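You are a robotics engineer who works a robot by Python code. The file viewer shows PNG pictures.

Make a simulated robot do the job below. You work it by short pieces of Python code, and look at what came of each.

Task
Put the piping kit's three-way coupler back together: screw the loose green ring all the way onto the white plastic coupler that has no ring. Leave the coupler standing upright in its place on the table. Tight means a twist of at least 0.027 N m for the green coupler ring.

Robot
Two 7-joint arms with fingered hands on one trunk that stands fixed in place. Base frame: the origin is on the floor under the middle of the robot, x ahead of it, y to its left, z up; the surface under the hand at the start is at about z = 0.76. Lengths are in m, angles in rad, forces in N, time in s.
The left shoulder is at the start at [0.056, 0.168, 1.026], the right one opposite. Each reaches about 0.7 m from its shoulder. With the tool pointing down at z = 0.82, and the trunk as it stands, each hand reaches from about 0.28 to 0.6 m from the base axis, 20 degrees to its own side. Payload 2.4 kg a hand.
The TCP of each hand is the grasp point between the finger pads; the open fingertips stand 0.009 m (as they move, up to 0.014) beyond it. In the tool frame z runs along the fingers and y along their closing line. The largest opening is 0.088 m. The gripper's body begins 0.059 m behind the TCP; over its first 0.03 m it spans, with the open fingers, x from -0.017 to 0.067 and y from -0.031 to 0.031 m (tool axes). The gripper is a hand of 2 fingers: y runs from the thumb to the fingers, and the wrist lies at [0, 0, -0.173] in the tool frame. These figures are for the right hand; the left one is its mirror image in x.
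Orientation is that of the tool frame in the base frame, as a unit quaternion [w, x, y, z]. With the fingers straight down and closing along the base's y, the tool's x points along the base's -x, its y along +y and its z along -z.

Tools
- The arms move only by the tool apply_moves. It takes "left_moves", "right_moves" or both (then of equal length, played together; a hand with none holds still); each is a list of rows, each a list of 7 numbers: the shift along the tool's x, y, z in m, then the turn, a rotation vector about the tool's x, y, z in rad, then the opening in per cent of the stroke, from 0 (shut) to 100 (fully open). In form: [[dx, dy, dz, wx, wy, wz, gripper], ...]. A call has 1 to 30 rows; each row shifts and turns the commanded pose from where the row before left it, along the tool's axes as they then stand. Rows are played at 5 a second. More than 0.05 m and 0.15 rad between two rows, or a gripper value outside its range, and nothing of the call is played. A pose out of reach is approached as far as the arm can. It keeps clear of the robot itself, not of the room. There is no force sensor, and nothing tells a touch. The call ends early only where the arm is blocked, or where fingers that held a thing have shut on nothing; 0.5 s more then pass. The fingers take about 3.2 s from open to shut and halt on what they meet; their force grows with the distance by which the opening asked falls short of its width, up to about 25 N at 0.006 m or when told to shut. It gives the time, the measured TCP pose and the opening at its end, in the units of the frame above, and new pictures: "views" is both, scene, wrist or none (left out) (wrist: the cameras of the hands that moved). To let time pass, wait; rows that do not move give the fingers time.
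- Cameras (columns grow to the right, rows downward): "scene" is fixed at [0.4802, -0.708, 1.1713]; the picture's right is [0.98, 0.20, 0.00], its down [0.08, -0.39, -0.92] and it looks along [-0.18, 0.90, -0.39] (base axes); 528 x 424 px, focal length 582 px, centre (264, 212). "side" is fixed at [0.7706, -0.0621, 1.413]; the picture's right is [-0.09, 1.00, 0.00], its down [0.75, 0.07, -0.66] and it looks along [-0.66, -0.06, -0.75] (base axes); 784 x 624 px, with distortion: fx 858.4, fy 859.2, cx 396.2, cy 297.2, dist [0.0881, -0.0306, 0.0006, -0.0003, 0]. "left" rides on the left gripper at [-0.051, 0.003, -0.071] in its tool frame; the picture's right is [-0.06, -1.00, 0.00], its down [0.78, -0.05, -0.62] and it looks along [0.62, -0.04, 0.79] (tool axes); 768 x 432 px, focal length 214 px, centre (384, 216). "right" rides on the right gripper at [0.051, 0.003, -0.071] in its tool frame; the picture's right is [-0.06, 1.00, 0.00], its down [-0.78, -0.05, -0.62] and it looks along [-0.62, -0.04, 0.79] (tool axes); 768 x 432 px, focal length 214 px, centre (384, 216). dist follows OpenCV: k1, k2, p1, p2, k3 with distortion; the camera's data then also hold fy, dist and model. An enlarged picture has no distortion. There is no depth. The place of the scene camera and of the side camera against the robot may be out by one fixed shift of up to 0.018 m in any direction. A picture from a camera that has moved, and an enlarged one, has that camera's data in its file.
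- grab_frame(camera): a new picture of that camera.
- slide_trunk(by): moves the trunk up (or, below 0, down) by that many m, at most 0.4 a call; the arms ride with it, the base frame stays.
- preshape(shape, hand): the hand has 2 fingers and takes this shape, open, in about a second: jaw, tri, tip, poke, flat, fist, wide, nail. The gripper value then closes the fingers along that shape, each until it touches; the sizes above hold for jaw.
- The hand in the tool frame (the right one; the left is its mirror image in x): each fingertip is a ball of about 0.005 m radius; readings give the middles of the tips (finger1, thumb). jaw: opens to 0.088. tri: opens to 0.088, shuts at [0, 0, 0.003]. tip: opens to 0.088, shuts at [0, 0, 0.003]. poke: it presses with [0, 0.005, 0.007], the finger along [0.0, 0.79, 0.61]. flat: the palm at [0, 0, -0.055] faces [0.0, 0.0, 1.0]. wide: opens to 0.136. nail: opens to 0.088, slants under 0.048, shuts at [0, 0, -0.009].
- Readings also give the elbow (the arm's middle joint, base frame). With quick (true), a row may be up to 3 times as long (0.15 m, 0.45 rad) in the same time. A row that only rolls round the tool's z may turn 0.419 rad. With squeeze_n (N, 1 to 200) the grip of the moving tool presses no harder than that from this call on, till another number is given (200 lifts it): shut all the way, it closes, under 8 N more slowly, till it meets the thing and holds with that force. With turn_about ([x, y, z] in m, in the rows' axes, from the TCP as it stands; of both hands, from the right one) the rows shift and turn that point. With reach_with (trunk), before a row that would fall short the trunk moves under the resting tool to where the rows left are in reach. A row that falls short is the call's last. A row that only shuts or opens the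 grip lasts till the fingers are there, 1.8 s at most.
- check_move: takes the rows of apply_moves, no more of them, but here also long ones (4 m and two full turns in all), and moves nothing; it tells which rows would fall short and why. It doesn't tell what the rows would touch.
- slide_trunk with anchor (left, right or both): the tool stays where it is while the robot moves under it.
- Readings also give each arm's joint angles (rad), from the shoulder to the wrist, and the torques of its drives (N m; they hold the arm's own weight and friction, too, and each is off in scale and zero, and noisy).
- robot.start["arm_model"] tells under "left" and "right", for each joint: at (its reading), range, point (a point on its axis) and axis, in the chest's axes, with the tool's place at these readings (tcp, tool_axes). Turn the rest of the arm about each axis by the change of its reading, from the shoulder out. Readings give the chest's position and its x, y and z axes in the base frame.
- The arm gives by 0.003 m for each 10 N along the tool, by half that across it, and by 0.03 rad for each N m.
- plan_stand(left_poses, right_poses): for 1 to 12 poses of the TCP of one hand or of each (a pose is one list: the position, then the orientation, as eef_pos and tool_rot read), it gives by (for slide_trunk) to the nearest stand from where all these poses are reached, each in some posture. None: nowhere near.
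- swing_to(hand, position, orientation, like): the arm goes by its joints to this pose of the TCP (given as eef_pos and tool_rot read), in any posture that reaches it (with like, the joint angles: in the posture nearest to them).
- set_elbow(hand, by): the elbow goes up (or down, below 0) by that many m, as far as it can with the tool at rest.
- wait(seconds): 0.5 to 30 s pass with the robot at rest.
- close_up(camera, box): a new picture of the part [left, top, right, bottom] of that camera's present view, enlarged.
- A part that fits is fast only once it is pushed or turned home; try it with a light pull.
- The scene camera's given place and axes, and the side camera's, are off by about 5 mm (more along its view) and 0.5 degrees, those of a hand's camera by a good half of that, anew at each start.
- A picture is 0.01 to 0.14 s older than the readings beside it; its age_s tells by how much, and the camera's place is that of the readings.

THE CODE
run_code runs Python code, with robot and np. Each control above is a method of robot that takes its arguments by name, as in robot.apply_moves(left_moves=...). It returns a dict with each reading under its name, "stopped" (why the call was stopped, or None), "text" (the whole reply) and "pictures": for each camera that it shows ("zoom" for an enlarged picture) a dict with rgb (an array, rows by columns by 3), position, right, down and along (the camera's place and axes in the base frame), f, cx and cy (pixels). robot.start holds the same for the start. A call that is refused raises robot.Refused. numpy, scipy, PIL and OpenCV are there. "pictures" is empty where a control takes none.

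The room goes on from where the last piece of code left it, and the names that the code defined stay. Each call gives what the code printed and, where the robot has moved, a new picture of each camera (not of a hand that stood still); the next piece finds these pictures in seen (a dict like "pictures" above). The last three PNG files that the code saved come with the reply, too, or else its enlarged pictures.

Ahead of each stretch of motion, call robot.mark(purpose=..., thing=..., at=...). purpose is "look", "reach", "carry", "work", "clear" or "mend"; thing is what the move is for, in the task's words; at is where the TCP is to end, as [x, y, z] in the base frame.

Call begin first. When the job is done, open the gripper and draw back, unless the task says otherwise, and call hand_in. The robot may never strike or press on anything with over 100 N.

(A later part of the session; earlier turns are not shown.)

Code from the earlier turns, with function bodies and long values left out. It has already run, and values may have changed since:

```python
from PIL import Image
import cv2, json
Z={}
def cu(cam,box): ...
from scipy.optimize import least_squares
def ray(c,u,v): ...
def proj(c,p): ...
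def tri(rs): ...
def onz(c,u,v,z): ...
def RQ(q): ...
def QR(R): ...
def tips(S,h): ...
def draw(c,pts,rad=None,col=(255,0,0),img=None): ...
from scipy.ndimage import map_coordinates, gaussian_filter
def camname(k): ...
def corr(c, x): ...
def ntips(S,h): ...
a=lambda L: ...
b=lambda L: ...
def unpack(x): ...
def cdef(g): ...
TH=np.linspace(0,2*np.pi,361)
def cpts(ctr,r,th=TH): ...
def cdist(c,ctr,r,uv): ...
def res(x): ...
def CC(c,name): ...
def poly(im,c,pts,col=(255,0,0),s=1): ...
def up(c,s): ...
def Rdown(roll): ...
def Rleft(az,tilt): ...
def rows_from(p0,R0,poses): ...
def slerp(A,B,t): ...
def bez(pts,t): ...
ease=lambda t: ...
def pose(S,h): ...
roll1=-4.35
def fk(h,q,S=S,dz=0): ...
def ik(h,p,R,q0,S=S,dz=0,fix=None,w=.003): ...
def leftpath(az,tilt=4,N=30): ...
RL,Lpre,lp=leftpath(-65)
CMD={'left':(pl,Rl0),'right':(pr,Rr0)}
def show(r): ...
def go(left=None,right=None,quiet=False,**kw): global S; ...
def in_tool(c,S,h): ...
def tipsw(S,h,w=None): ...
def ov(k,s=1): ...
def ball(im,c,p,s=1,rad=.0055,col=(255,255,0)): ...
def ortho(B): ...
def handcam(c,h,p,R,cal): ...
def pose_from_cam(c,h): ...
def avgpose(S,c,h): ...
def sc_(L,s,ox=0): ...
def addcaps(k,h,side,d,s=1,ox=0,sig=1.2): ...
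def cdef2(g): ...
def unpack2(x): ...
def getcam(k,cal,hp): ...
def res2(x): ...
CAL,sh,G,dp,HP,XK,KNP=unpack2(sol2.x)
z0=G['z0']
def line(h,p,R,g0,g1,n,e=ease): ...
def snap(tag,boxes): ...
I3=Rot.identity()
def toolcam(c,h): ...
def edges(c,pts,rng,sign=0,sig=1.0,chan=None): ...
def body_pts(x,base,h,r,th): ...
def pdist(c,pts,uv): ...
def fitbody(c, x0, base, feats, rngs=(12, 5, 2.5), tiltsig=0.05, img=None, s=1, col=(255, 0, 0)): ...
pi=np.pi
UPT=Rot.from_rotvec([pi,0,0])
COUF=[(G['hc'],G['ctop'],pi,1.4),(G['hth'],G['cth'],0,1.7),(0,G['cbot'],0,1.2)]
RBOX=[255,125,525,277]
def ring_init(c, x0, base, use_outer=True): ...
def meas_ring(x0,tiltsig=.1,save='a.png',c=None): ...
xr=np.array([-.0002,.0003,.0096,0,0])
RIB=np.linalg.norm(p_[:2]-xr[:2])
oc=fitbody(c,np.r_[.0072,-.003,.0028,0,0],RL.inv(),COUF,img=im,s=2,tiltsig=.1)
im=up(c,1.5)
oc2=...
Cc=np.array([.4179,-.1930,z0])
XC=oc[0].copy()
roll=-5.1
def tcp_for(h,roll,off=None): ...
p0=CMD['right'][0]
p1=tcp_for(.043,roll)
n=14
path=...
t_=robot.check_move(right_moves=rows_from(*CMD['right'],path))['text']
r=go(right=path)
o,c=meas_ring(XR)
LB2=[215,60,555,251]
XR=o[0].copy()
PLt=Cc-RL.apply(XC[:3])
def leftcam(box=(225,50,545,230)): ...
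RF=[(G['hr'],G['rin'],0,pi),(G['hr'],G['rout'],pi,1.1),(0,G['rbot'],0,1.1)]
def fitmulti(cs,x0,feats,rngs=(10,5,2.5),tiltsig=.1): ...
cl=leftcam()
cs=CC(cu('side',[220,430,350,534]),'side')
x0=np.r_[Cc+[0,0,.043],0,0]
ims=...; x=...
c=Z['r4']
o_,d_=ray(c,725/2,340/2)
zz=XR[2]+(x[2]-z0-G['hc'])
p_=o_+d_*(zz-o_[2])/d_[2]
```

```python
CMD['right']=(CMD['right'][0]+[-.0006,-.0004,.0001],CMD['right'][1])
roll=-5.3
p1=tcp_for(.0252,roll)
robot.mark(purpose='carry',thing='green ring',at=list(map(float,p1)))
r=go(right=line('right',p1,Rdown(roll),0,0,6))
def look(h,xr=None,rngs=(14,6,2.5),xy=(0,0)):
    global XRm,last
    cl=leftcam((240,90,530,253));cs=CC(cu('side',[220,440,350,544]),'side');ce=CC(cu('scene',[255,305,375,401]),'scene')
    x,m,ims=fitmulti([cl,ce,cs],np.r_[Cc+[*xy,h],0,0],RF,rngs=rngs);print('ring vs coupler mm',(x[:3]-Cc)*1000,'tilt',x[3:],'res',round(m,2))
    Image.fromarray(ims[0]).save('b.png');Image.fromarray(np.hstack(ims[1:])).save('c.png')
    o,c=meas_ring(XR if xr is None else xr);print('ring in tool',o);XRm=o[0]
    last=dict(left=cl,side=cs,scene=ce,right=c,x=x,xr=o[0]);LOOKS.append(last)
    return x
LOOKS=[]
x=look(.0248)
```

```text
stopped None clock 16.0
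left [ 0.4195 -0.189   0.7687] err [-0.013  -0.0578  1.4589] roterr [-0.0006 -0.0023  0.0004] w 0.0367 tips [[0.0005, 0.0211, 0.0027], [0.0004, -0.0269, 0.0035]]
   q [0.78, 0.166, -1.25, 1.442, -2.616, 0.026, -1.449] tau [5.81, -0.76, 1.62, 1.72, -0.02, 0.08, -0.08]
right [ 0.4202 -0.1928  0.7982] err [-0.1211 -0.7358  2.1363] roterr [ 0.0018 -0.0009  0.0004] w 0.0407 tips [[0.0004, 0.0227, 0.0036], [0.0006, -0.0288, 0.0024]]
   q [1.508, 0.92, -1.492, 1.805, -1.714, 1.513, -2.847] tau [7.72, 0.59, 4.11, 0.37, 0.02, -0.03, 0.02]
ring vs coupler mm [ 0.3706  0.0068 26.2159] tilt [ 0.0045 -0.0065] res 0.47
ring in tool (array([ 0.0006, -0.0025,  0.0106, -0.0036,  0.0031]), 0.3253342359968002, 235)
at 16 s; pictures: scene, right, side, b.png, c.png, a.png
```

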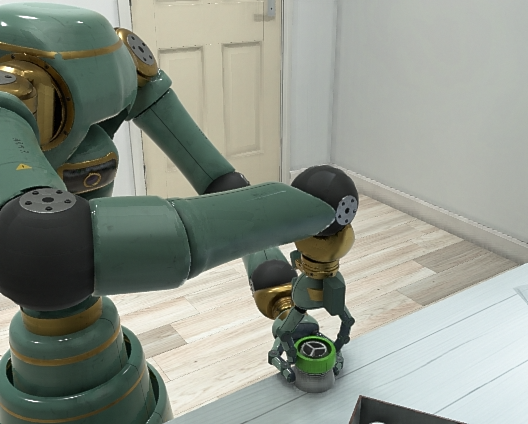

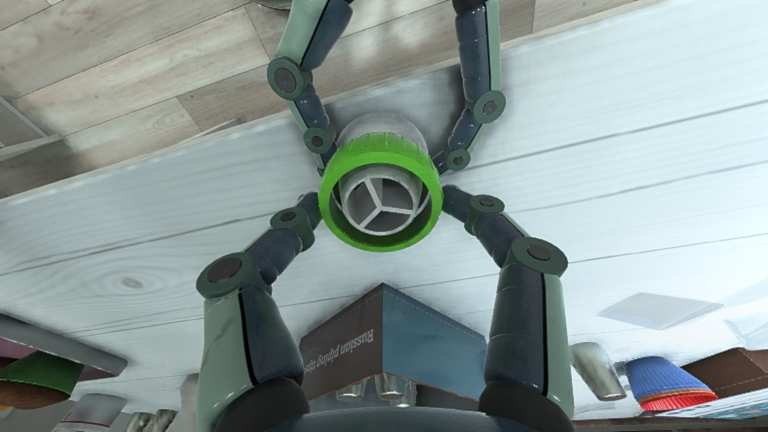

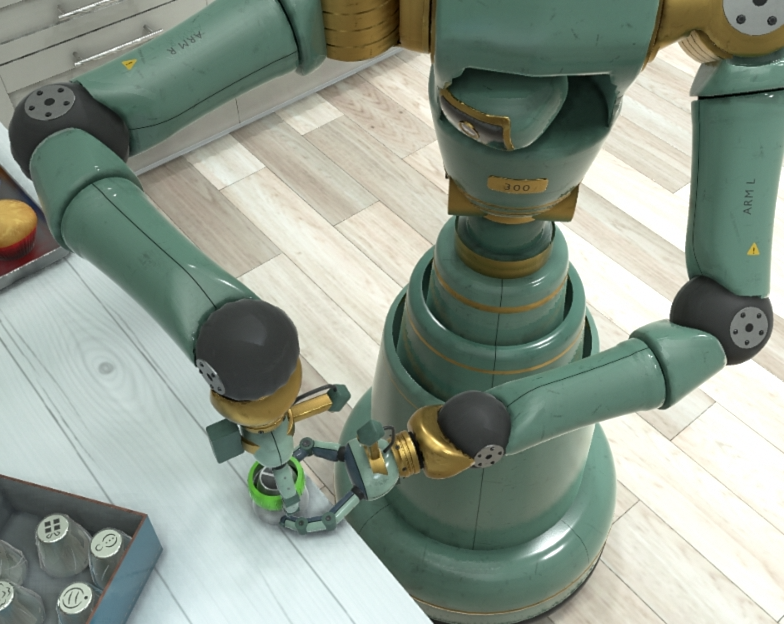

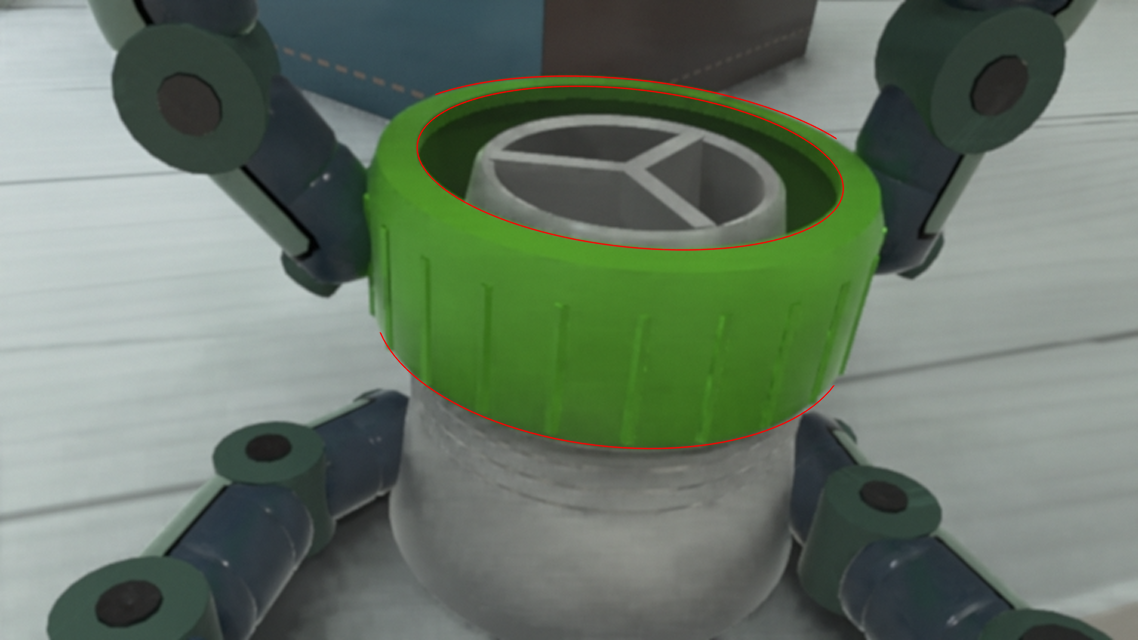

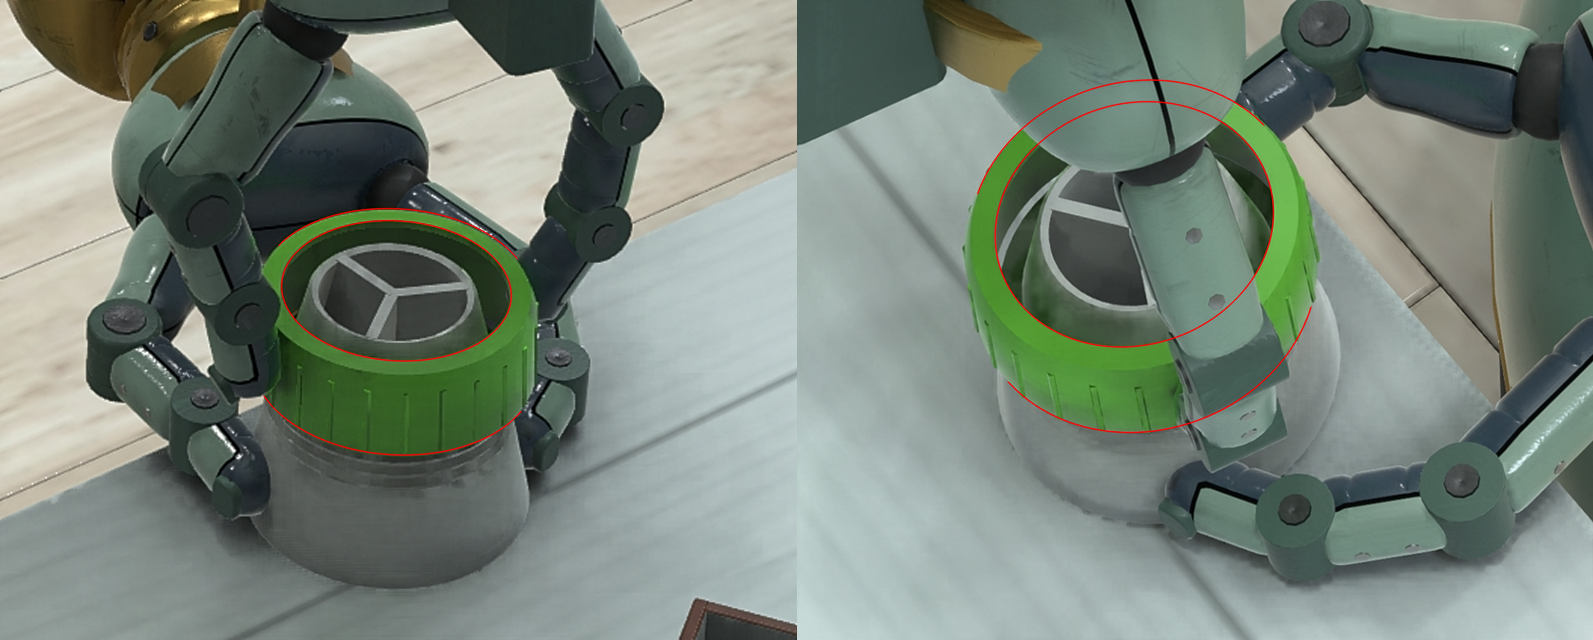

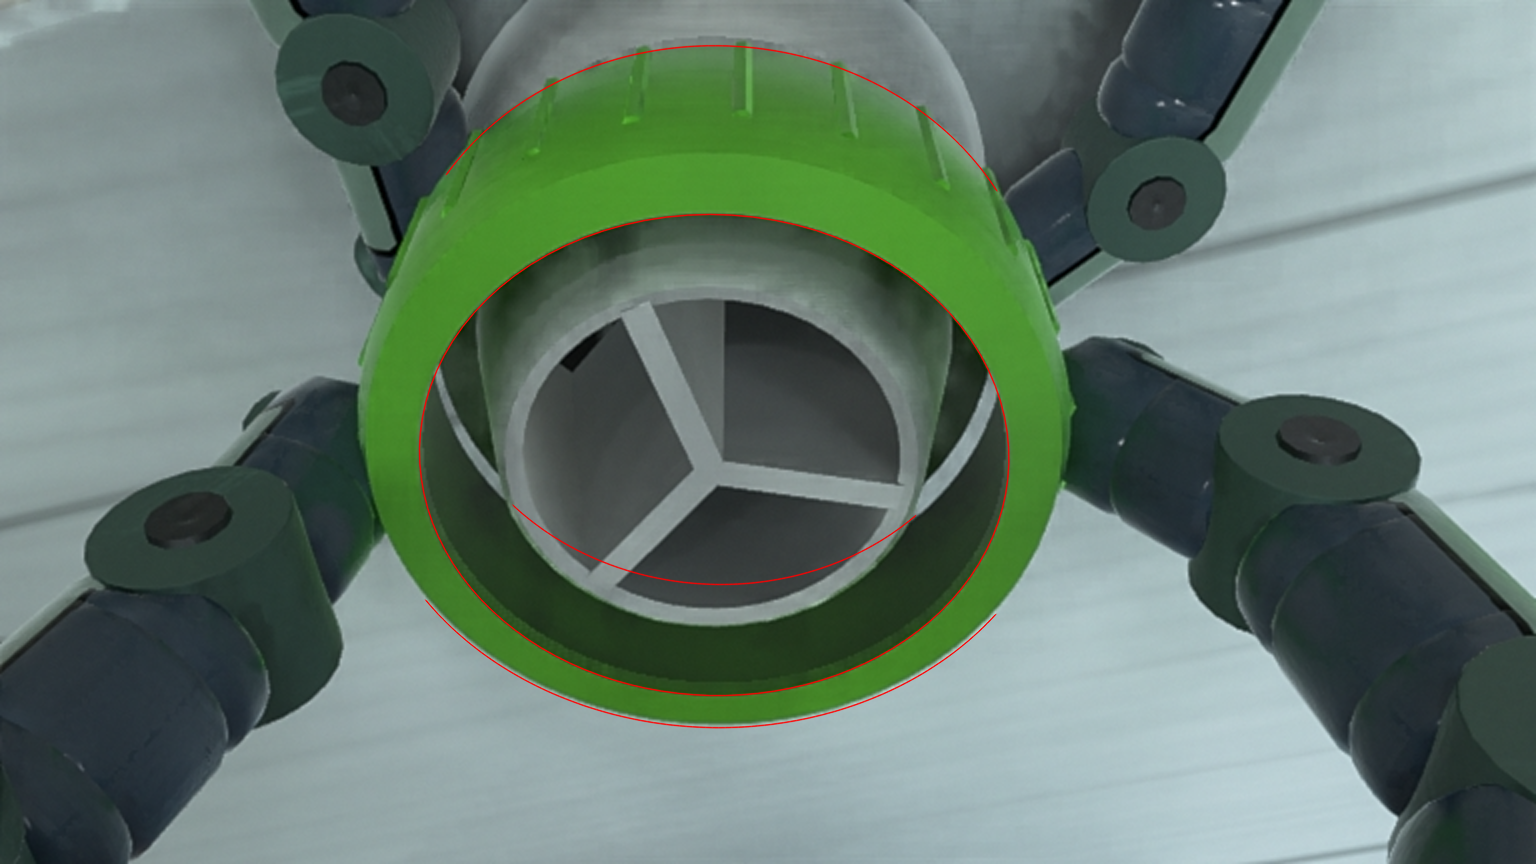

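```python
CMD['right']=(CMD['right'][0]+[.0003,0,.001],CMD['right'][1])
p1=tcp_for(.0225,roll)
robot.mark(purpose='carry',thing='green ring',at=list(map(float,p1)))
r=go(right=line('right',p1,Rdown(roll),0,0,4))
x=look(.023)
```

```text
stopped None clock 17.1
left [ 0.4195 -0.1891  0.7688] err [-0.013  -0.1578  1.5589] roterr [-0.0026 -0.0028  0.0024] w 0.0367 tips [[0.0005, 0.0211, 0.0027], [0.0004, -0.0269, 0.0035]]
   q [0.78, 0.166, -1.25, 1.442, -2.616, 0.026, -1.449] tau [5.71, -0.49, 1.69, 1.58, 0.01, 0.11, -0.03]
right [ 0.4213 -0.1917  0.7942] err [0.9789 0.3642 0.8363] roterr [ 0.0018 -0.0009  0.0004] w 0.0402 tips [[0.0004, 0.0227, 0.0036], [0.0006, -0.0288, 0.0024]]
   q [1.501, 0.922, -1.496, 1.803, -1.721, 1.504, -2.848] tau [7.61, 1.68, 3.9, 0.16, -0.03, 0.05, 0.03]
ring vs coupler mm [-0.1001 -0.0167 22.298 ] tilt [0.0119 0.0013] res 0.34
ring in tool (array([ 0.0009, -0.0024,  0.0106, -0.003 , -0.0062]), 0.36598266558363274, 236)
at 17 s; pictures: scene, right, side, b.png, c.png, a.png
```

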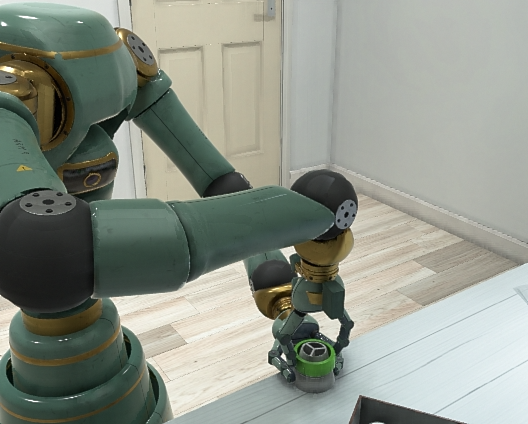

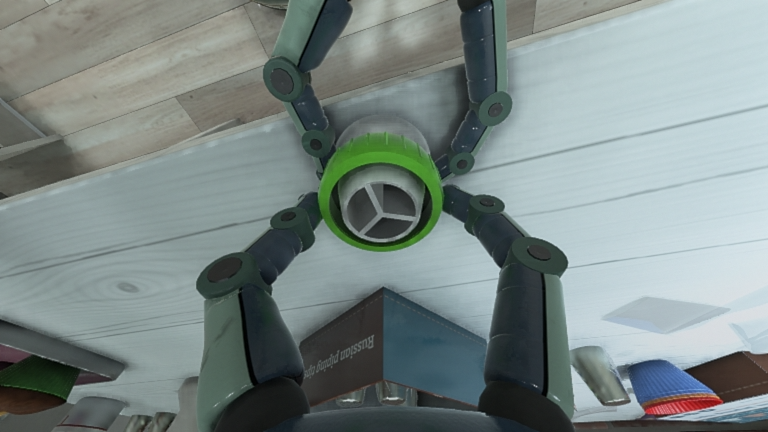

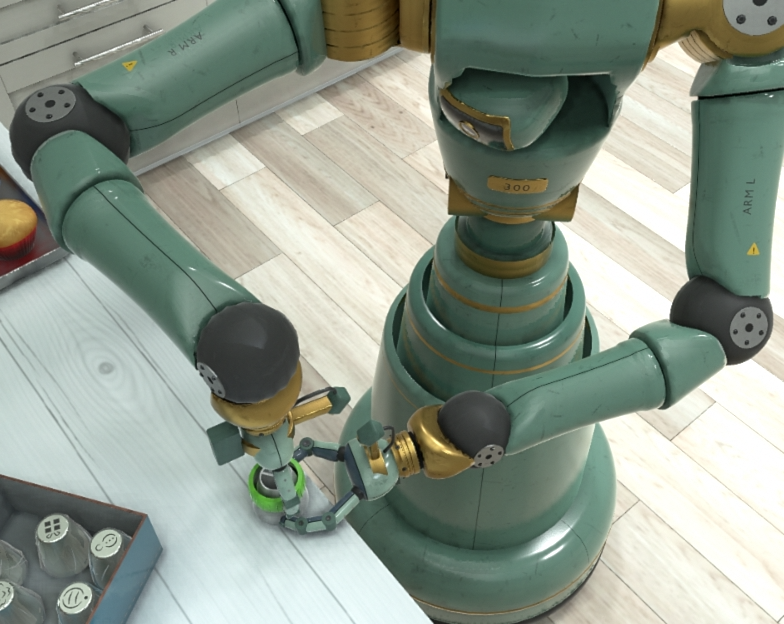

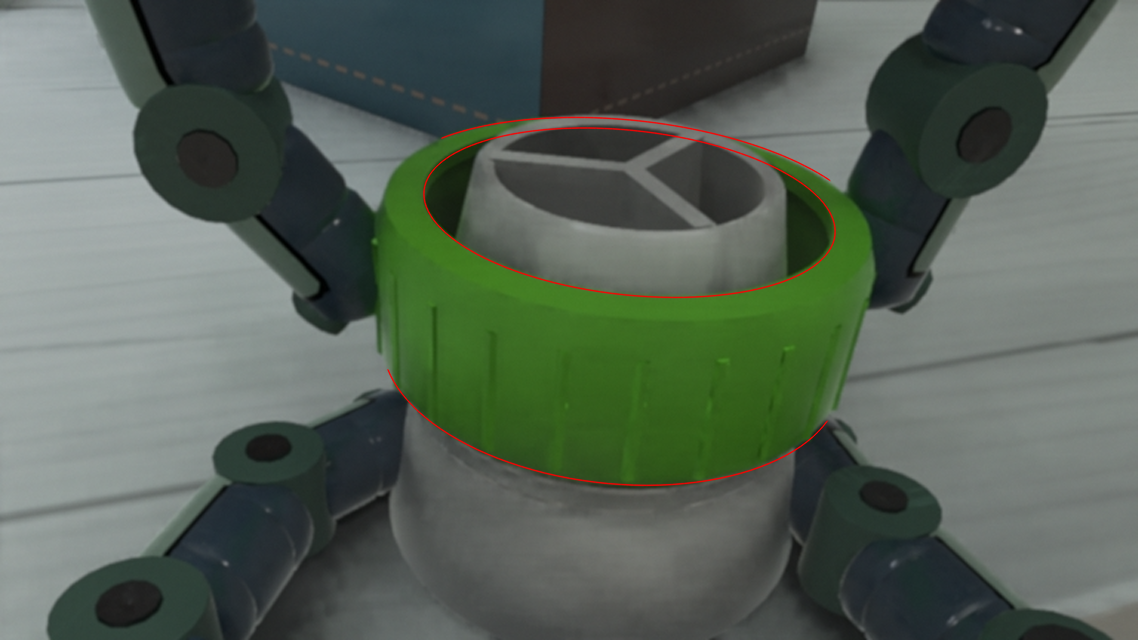

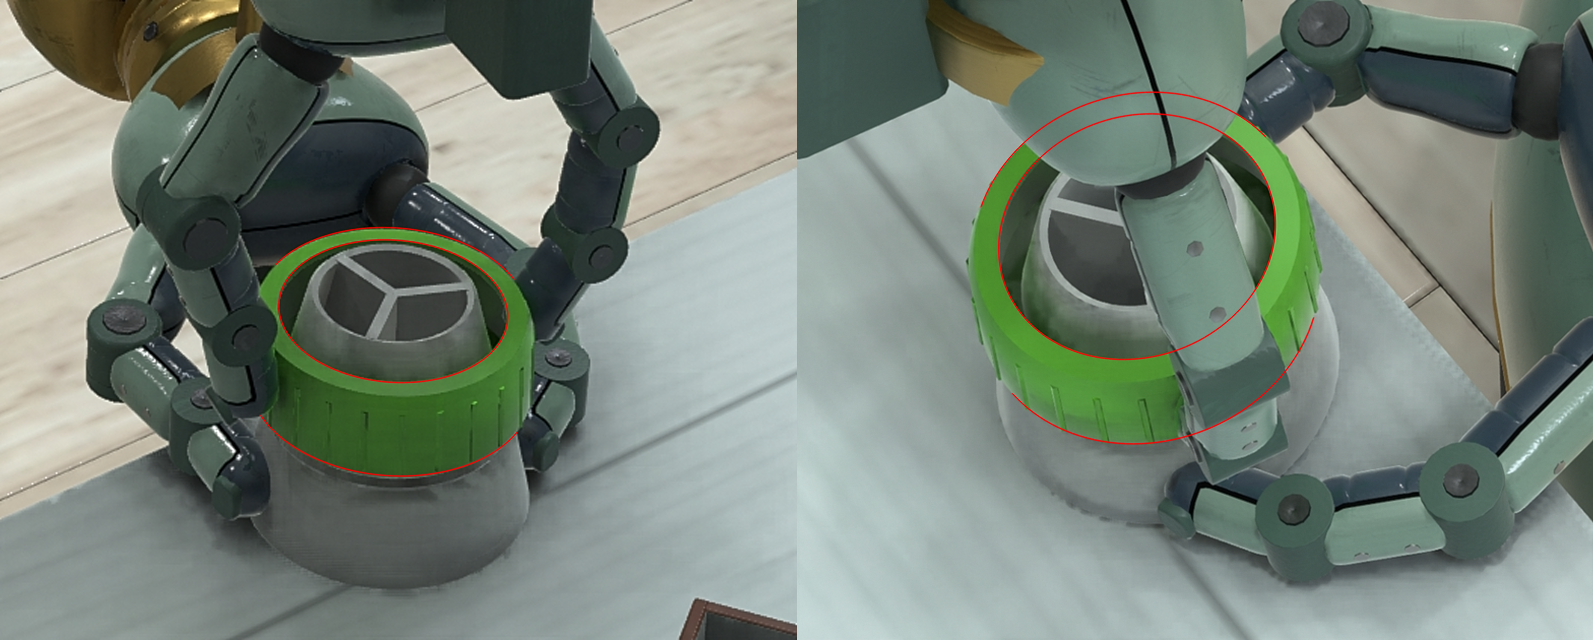

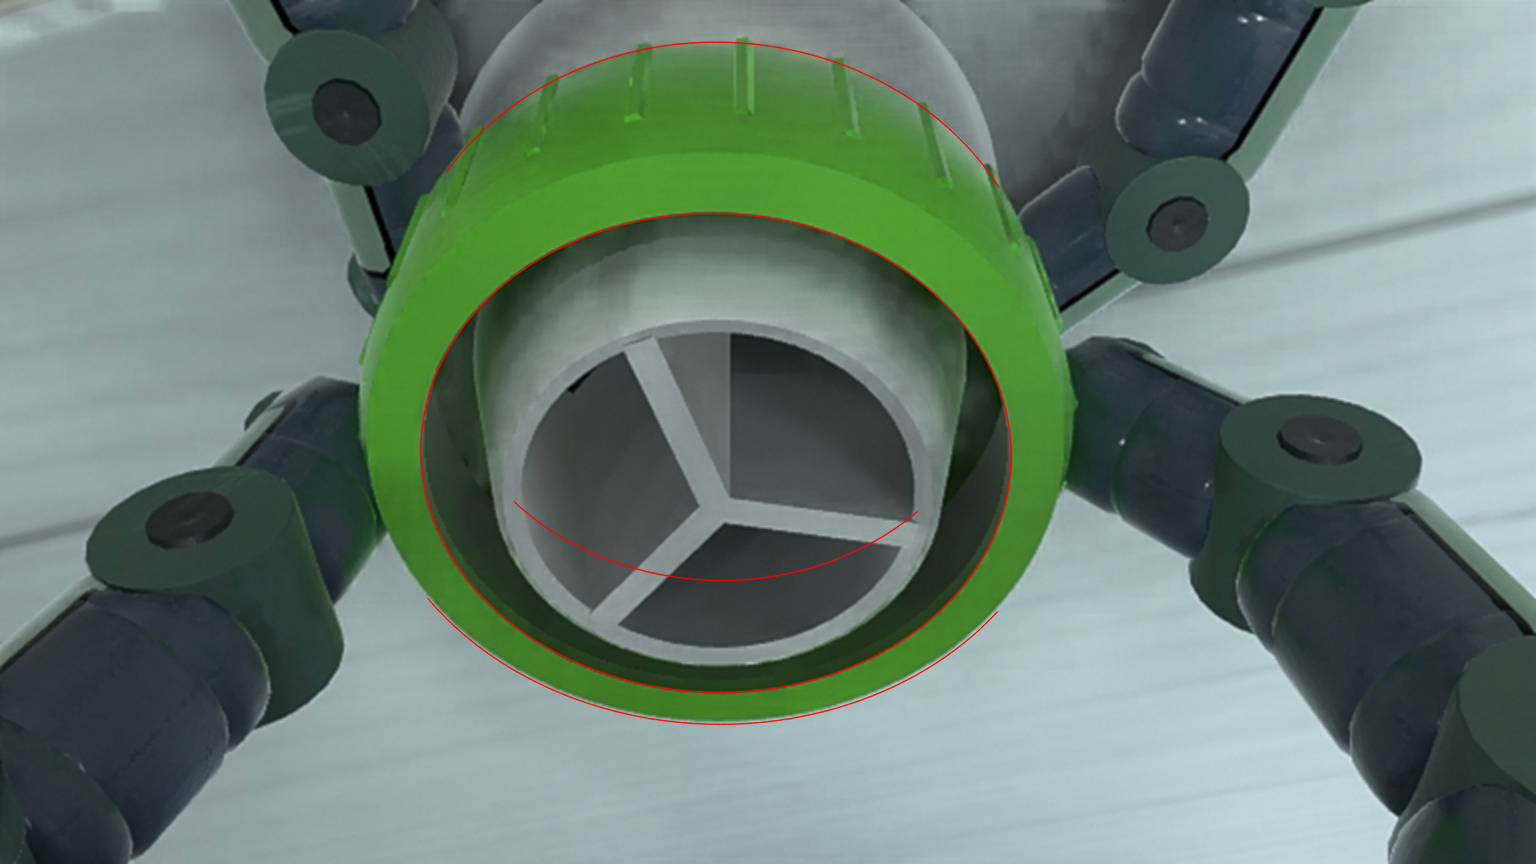

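```python
def screw(h0,h1,r0,r1,n,off,g=0,hfun=lambda t:t):
    return [(tcp_for(h0+(h1-h0)*hfun(t),r0+(r1-r0)*t,off),Rdown(r0+(r1-r0)*t),g) for t in np.arange(1,n+1)/n]
OFF=XR[:3].copy()
path=screw(.0225,.0202,roll,roll+1.45,10,OFF,hfun=lambda t:min(1,t*3)*.8+.2*t)
robot.mark(purpose='work',thing='green ring',at=list(map(float,path[-1][0])))
r=go(right=path);roll+=1.45
x=look(.021)
```

```text
stopped None clock 19.4
left [ 0.4196 -0.1894  0.7687] err [ 0.087  -0.4578  1.4589] roterr [-0.003  -0.0008  0.0005] w 0.0367 tips [[0.0005, 0.0211, 0.0027], [0.0004, -0.0269, 0.0035]]
   q [0.782, 0.164, -1.248, 1.442, -2.616, 0.028, -1.449] tau [6.3, -0.44, 1.68, 1.38, 0.01, 0.06, -0.07]
right [ 0.4188 -0.1955  0.7914] err [-0.3207 -0.2093  0.3363] roterr [-0.0014  0.0038 -0.0016] w 0.0401 tips [[-0.0007, 0.0228, 0.0027], [0.0006, -0.0288, 0.0024]]
   q [1.463, 0.923, -1.449, 1.798, -1.737, 1.529, -1.41] tau [6.8, 1.71, 3.54, 0.39, -0.12, -0.02, 0.05]
ring vs coupler mm [ 0.0521 -0.2918 20.5768] tilt [-0.0005  0.0005] res 0.42
ring in tool (array([ 0.0006, -0.0034,  0.0102, -0.0028, -0.008 ]), 0.2699987987775965, 228)
at 19 s; pictures: scene, right, side, b.png, c.png, a.png
```

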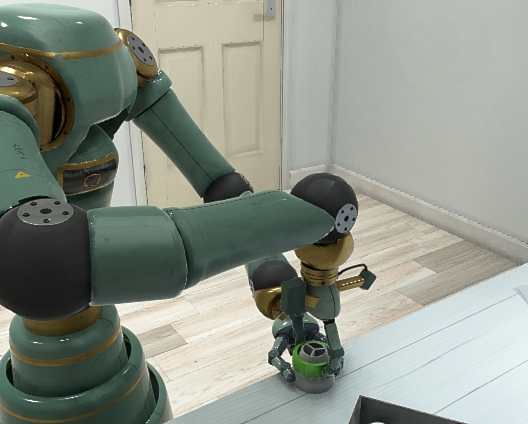

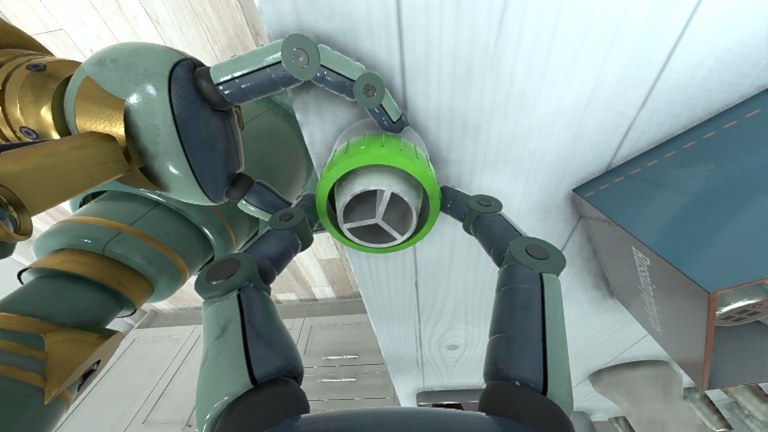

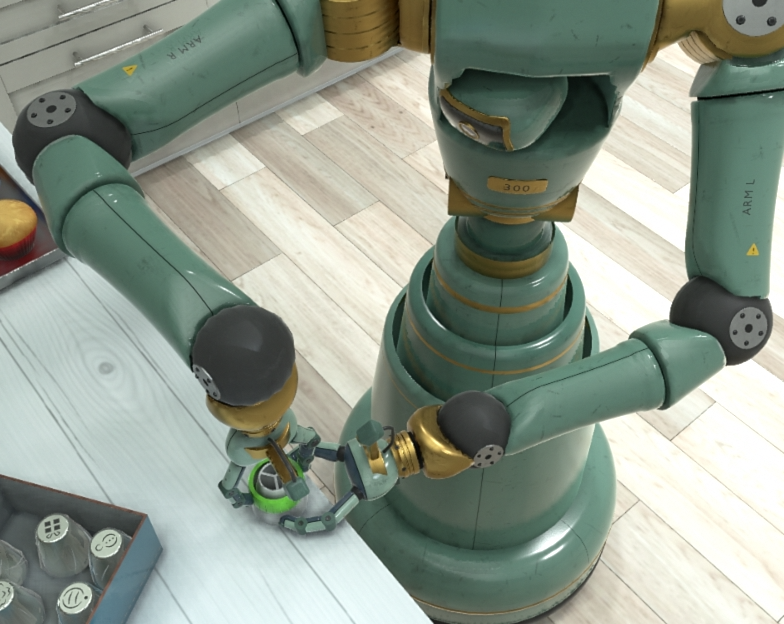

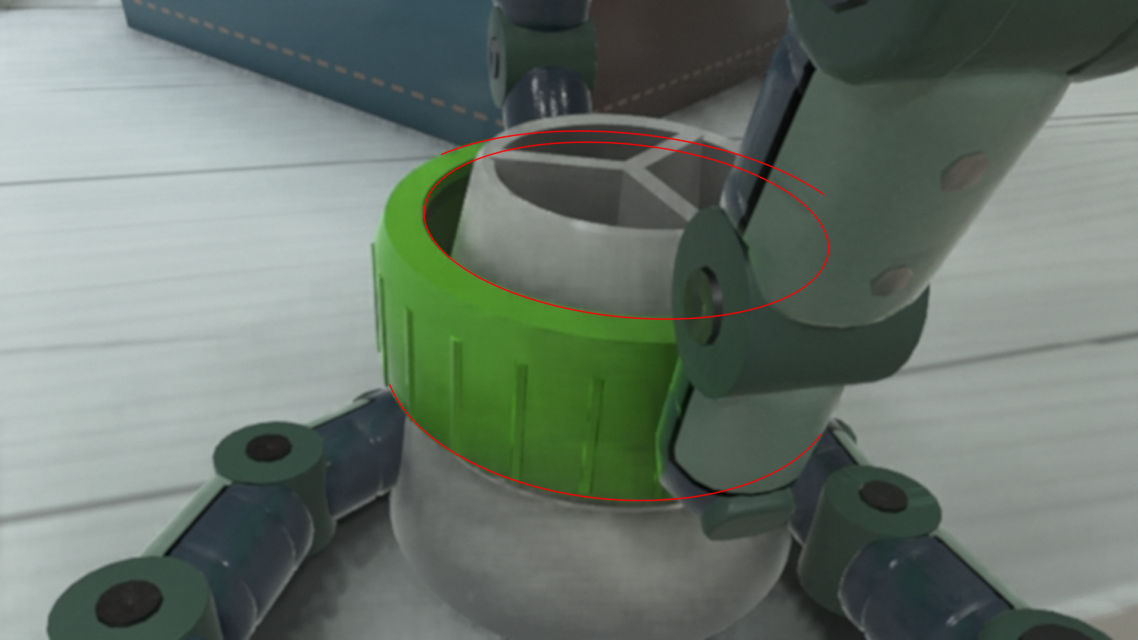

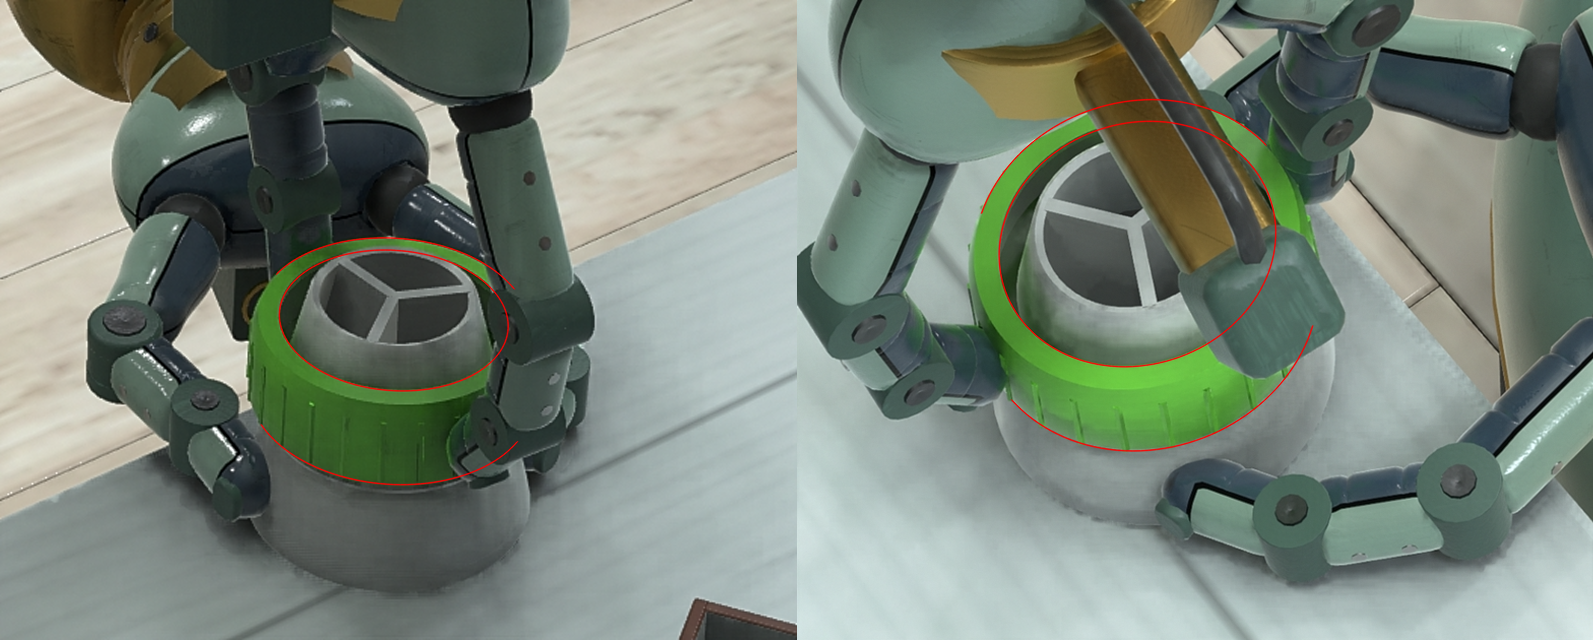

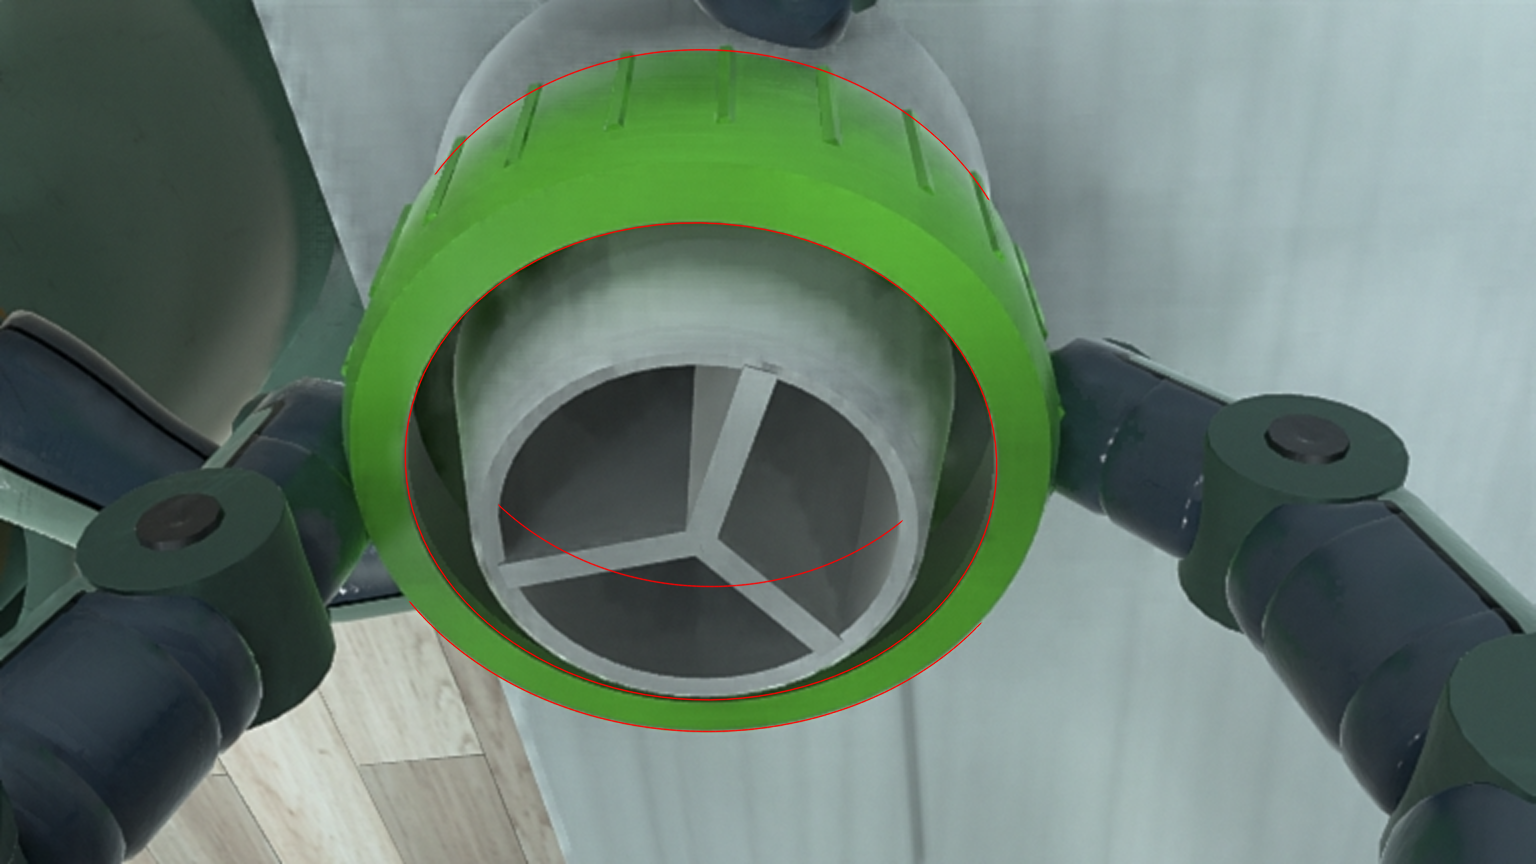

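```python
def ribphase(c,x,base,w=.9):
    d=base.inv().apply(c['position']-x[:3]);a0=np.arctan2(d[1],d[0]);th=a0+np.linspace(-w,w,720)
    g=c['rgb'].astype(float).sum(2);pr_=0
    for h in np.linspace(.002,.008,13):
        q=proj(c,body_pts(x,base,h,G['rbot']+.0002,th))-.5;pr_=pr_+map_coordinates(g,[q[:,1],q[:,0]],order=1)
    e=np.abs(pr_-gaussian_filter(pr_,14))*np.hanning(720)
    z=(e*np.exp(24j*th)).sum();return round(float(np.degrees(np.angle(z)/24)),2),round(float(abs(z)/e.sum()),2)
def yphase(c,xy):
    th=np.linspace(0,2*pi,720,endpoint=False);g=c['rgb'].astype(float).sum(2);pr_=0
    for r_ in np.linspace(.004,.010,13):
        q=proj(c,cpts([*xy,z0+G['hc']],r_,th))-.5;pr_=pr_+map_coordinates(g,[q[:,1],q[:,0]],order=1)
    e=pr_-gaussian_filter(pr_,25,mode='wrap');e=gaussian_filter(e.reshape(3,240).sum(0),6,mode='wrap');return e.argmax()*.5
def report(L): print('h',round((L['x'][2]-z0)*1000,2),'ribs in hand',ribphase(L['right'],L['xr'],UPT),'ribs in room',ribphase(L['scene'],L['x'],I3),ribphase(L['left'],L['x'],I3),'coupler yaw',yphase(L['scene'],L['x'][:2]),yphase(L['side'],L['x'][:2]))
for L in LOOKS: report(L)
CMD['right']=(CMD['right'][0]+[.0004,-.0006,0],CMD['right'][1])
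hcur=.0202;d=2.1
path=screw(hcur,hcur-.0024*d/2/pi,roll,roll+d,15,OFF)
robot.mark(purpose='work',thing='green ring',at=list(map(float,path[-1][0])))
r=go(right=path);roll+=d;hcur-=.0024*d/2/pi
x=look(.0198);report(last)
```

```text
h 26.22 ribs in hand (7.41, 0.65) ribs in room (-4.11, 0.67) (-4.11, 0.55) coupler yaw 20.5 19.0
h 22.3 ribs in hand (-7.5, 0.65) ribs in room (-3.76, 0.47) (-4.24, 0.52) coupler yaw 20.5 17.5
h 20.58 ribs in hand (7.39, 0.55) ribs in room (2.98, 0.44) (3.38, 0.49) coupler yaw 20.0 20.5
stopped None clock 22.7
left [ 0.4195 -0.1892  0.7688] err [-0.013  -0.2578  1.5589] roterr [-0.0026 -0.0028  0.0024] w 0.0367 tips [[0.0005, 0.0211, 0.0027], [0.0004, -0.0269, 0.0035]]
   q [0.78, 0.164, -1.25, 1.44, -2.616, 0.024, -1.449] tau [5.94, -1.13, 1.87, 1.32, 0.01, 0.05, -0.03]
right [ 0.4168 -0.1938  0.7894] err [ 1.4936 -0.9027 -0.8616] roterr [ 0.0054  0.0033 -0.0022] w 0.0403 tips [[0.0004, 0.0227, 0.0045], [0.0006, -0.0288, 0.0024]]
   q [1.372, 0.922, -1.34, 1.822, -1.778, 1.574, 0.698] tau [6.49, 1.65, 3.21, 0.3, -0.08, 0.36, 0.07]
ring vs coupler mm [-0.1453  0.0971 19.572 ] tilt [0.0056 0.0031] res 0.39
ring in tool (array([ 0.0004, -0.0028,  0.0101,  0.0008, -0.0066]), 0.2566208703199333, 211)
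h 19.57 ribs in hand (-7.29, 0.61) ribs in room (3.06, 0.59) (2.69, 0.6) coupler yaw 20.0 18.5
at 23 s; pictures: scene, right, side, b.png, c.png, a.png
```

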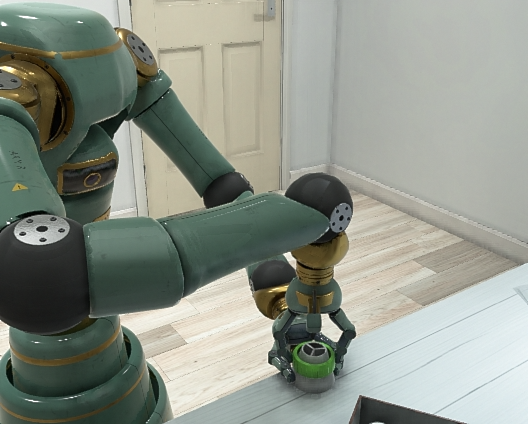

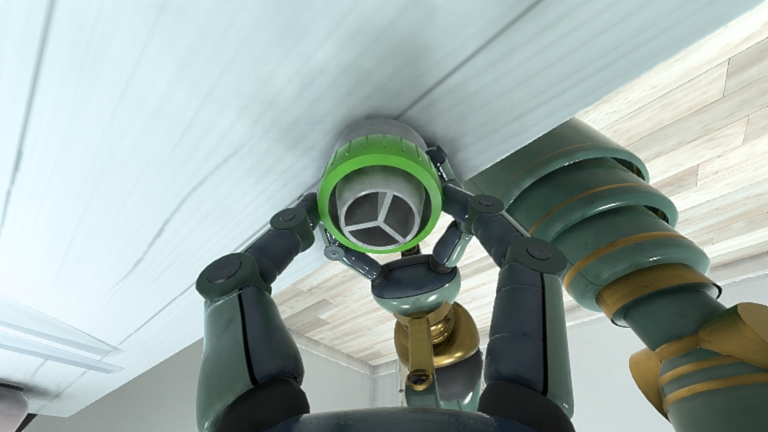

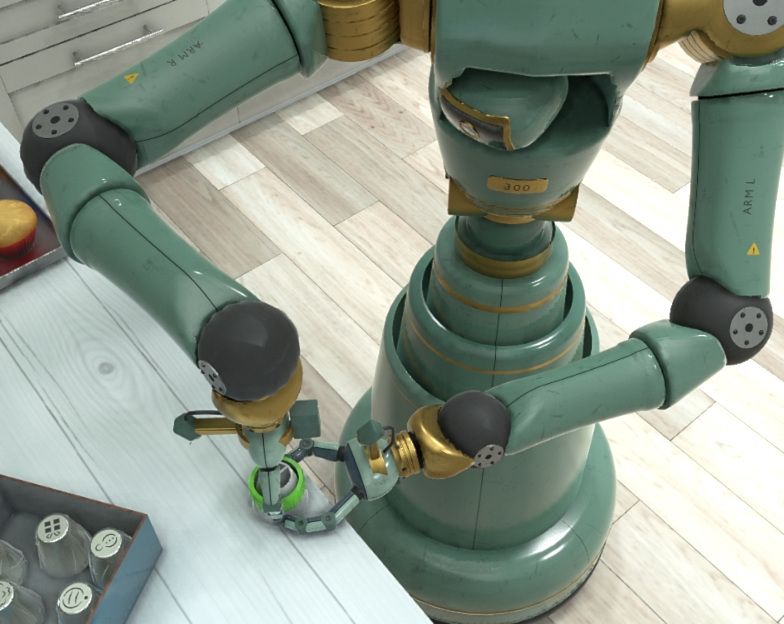

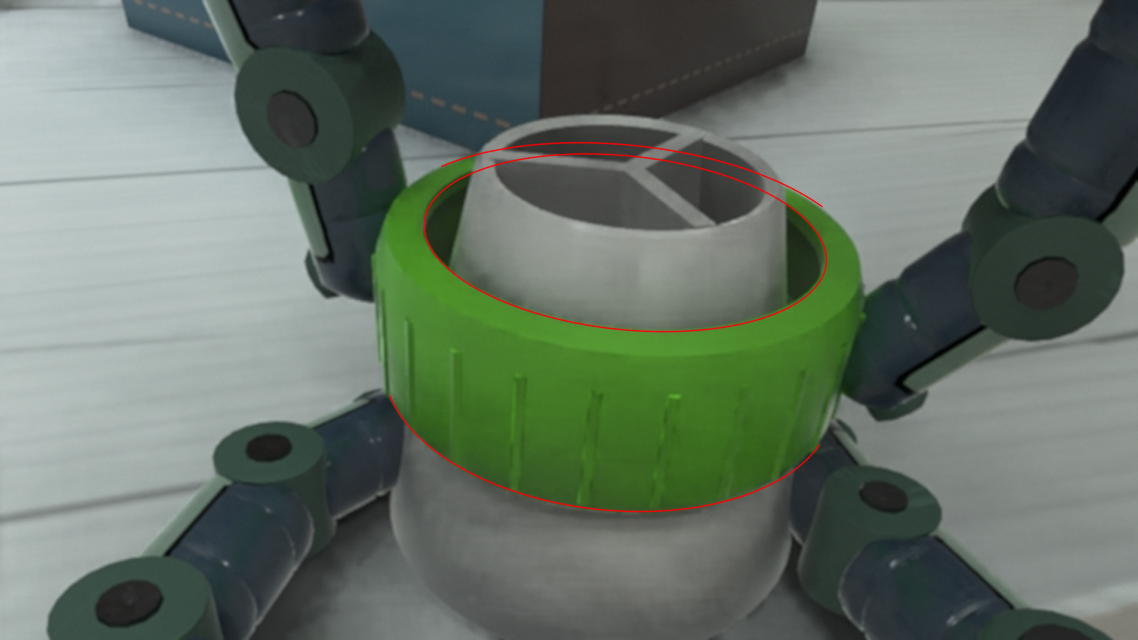

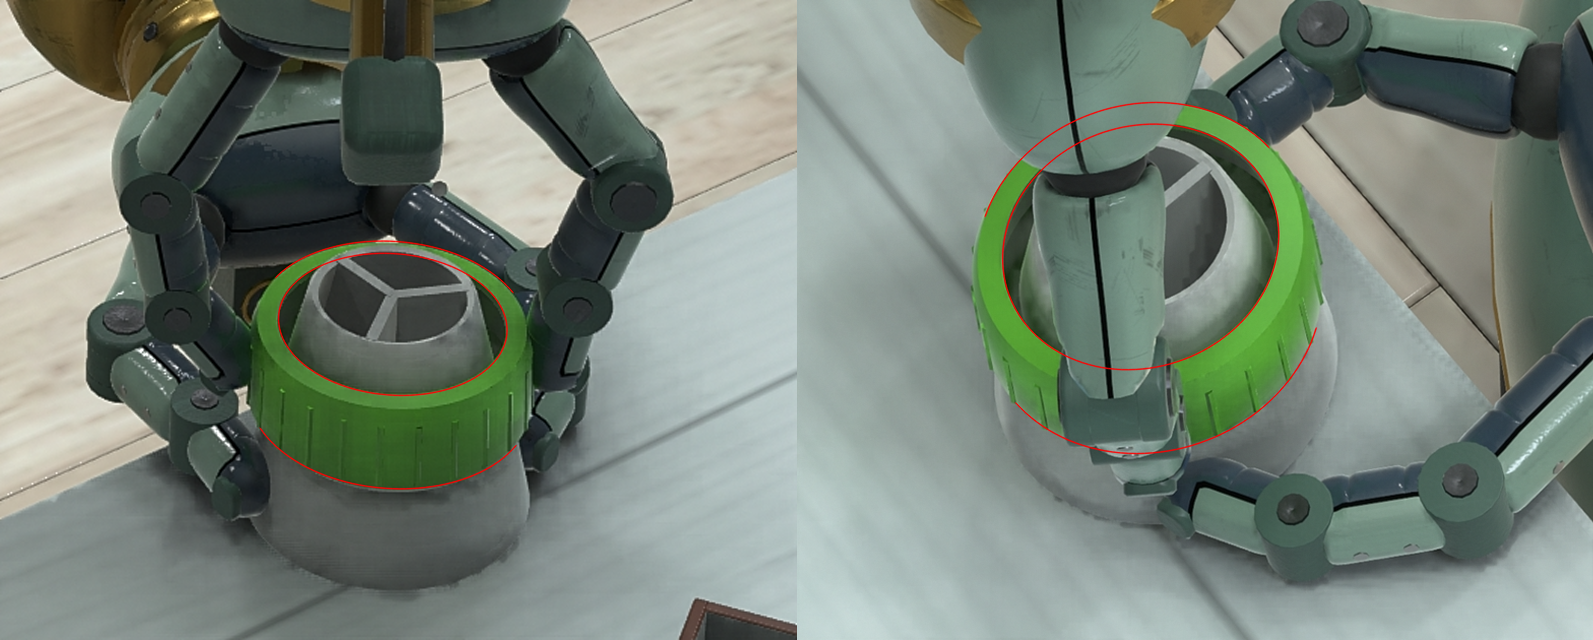

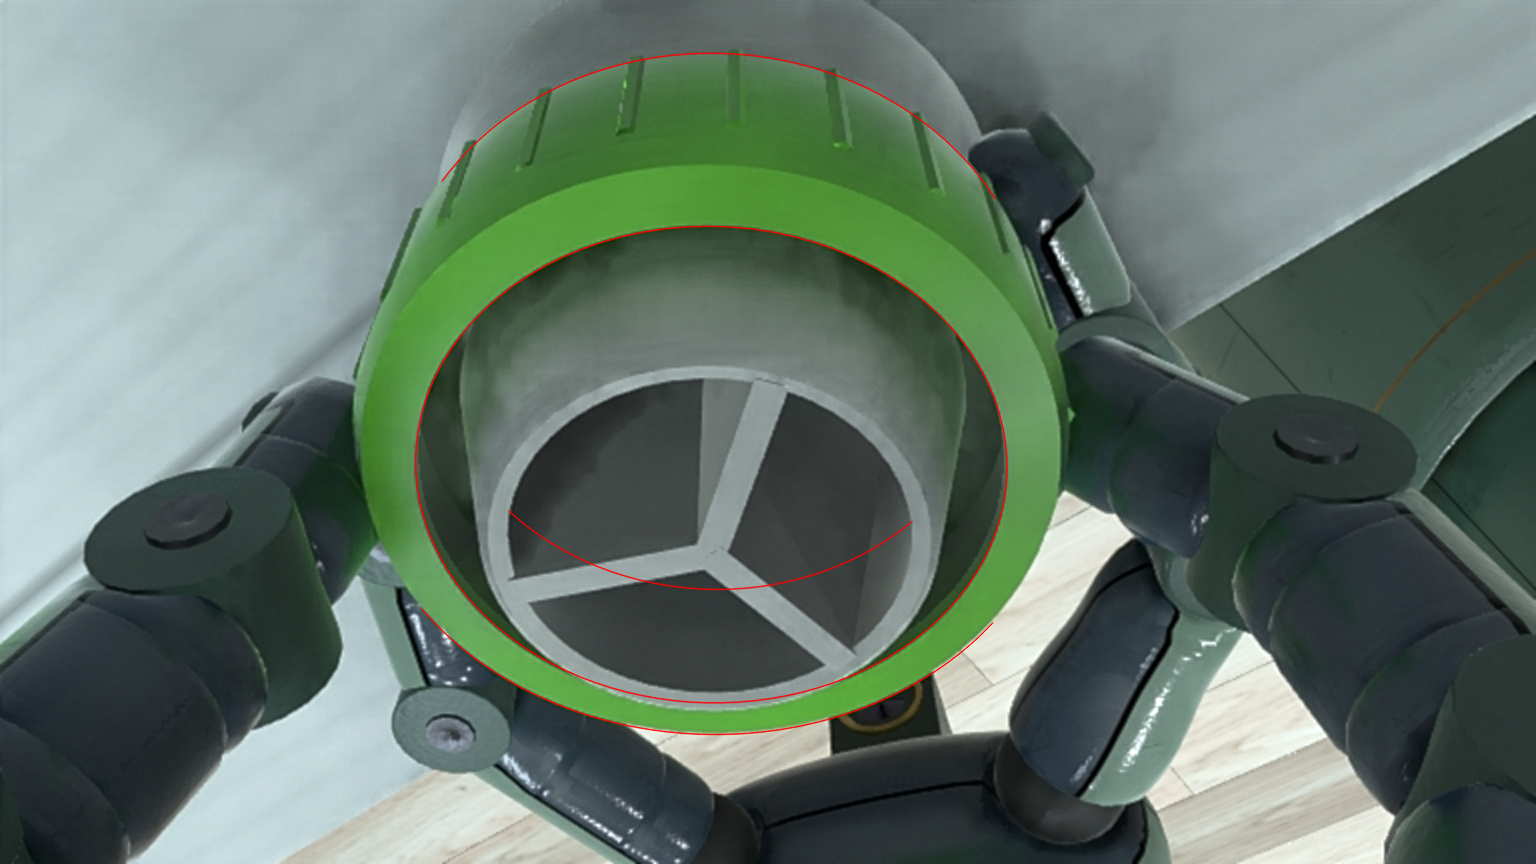

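```python
d=2.2
path=screw(hcur,hcur-.0024*d/2/pi,roll,roll+d,15,OFF)
print(robot.check_move(right_moves=rows_from(*CMD['right'],path))['text'])
robot.mark(purpose='work',thing='green ring',at=list(map(float,path[-1][0])))
r=go(right=path);roll+=d;hcur-=.0024*d/2/pi
x=look(.0188);report(last)
```

```text
every row is in reach
right fingertips at the last pose, as now bent (base frame): [[0.43, -0.17, 0.785], [0.408, -0.217, 0.786]]
stopped None clock 26.0
left [ 0.4197 -0.1891  0.7688] err [ 0.187  -0.1578  1.5589] roterr [-0.0026 -0.0028  0.0024] w 0.0367 tips [[0.0005, 0.0211, 0.0027], [0.0004, -0.0269, 0.0035]]
   q [0.782, 0.164, -1.251, 1.435, -2.615, 0.021, -1.447] tau [5.78, -0.44, 1.53, 1.8, 0.01, 0.08, -0.07]
right [ 0.4192 -0.1907  0.7891] err [-0.3094  0.2635 -0.3212] roterr [0.0037 0.0074 0.0003] w 0.041 tips [[0.0003, 0.023, 0.0025], [0.0006, -0.0288, 0.0024]]
   q [1.267, 0.88, -1.201, 1.789, -1.836, 1.648, 2.869] tau [7.26, 1.36, 3.89, 0.56, -0.1, -0.17, 0.08]
ring vs coupler mm [-0.043   0.2095 18.481 ] tilt [0.0054 0.0065] res 0.41
ring in tool (array([ 0.001 , -0.0027,  0.0102, -0.0032,  0.0006]), 0.2566213458805388, 217)
h 18.48 ribs in hand (-6.55, 0.64) ribs in room (-2.13, 0.5) (-2.7, 0.61) coupler yaw 20.0 20.0
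at 26 s; pictures: scene, right, side, b.png, c.png, a.png
```

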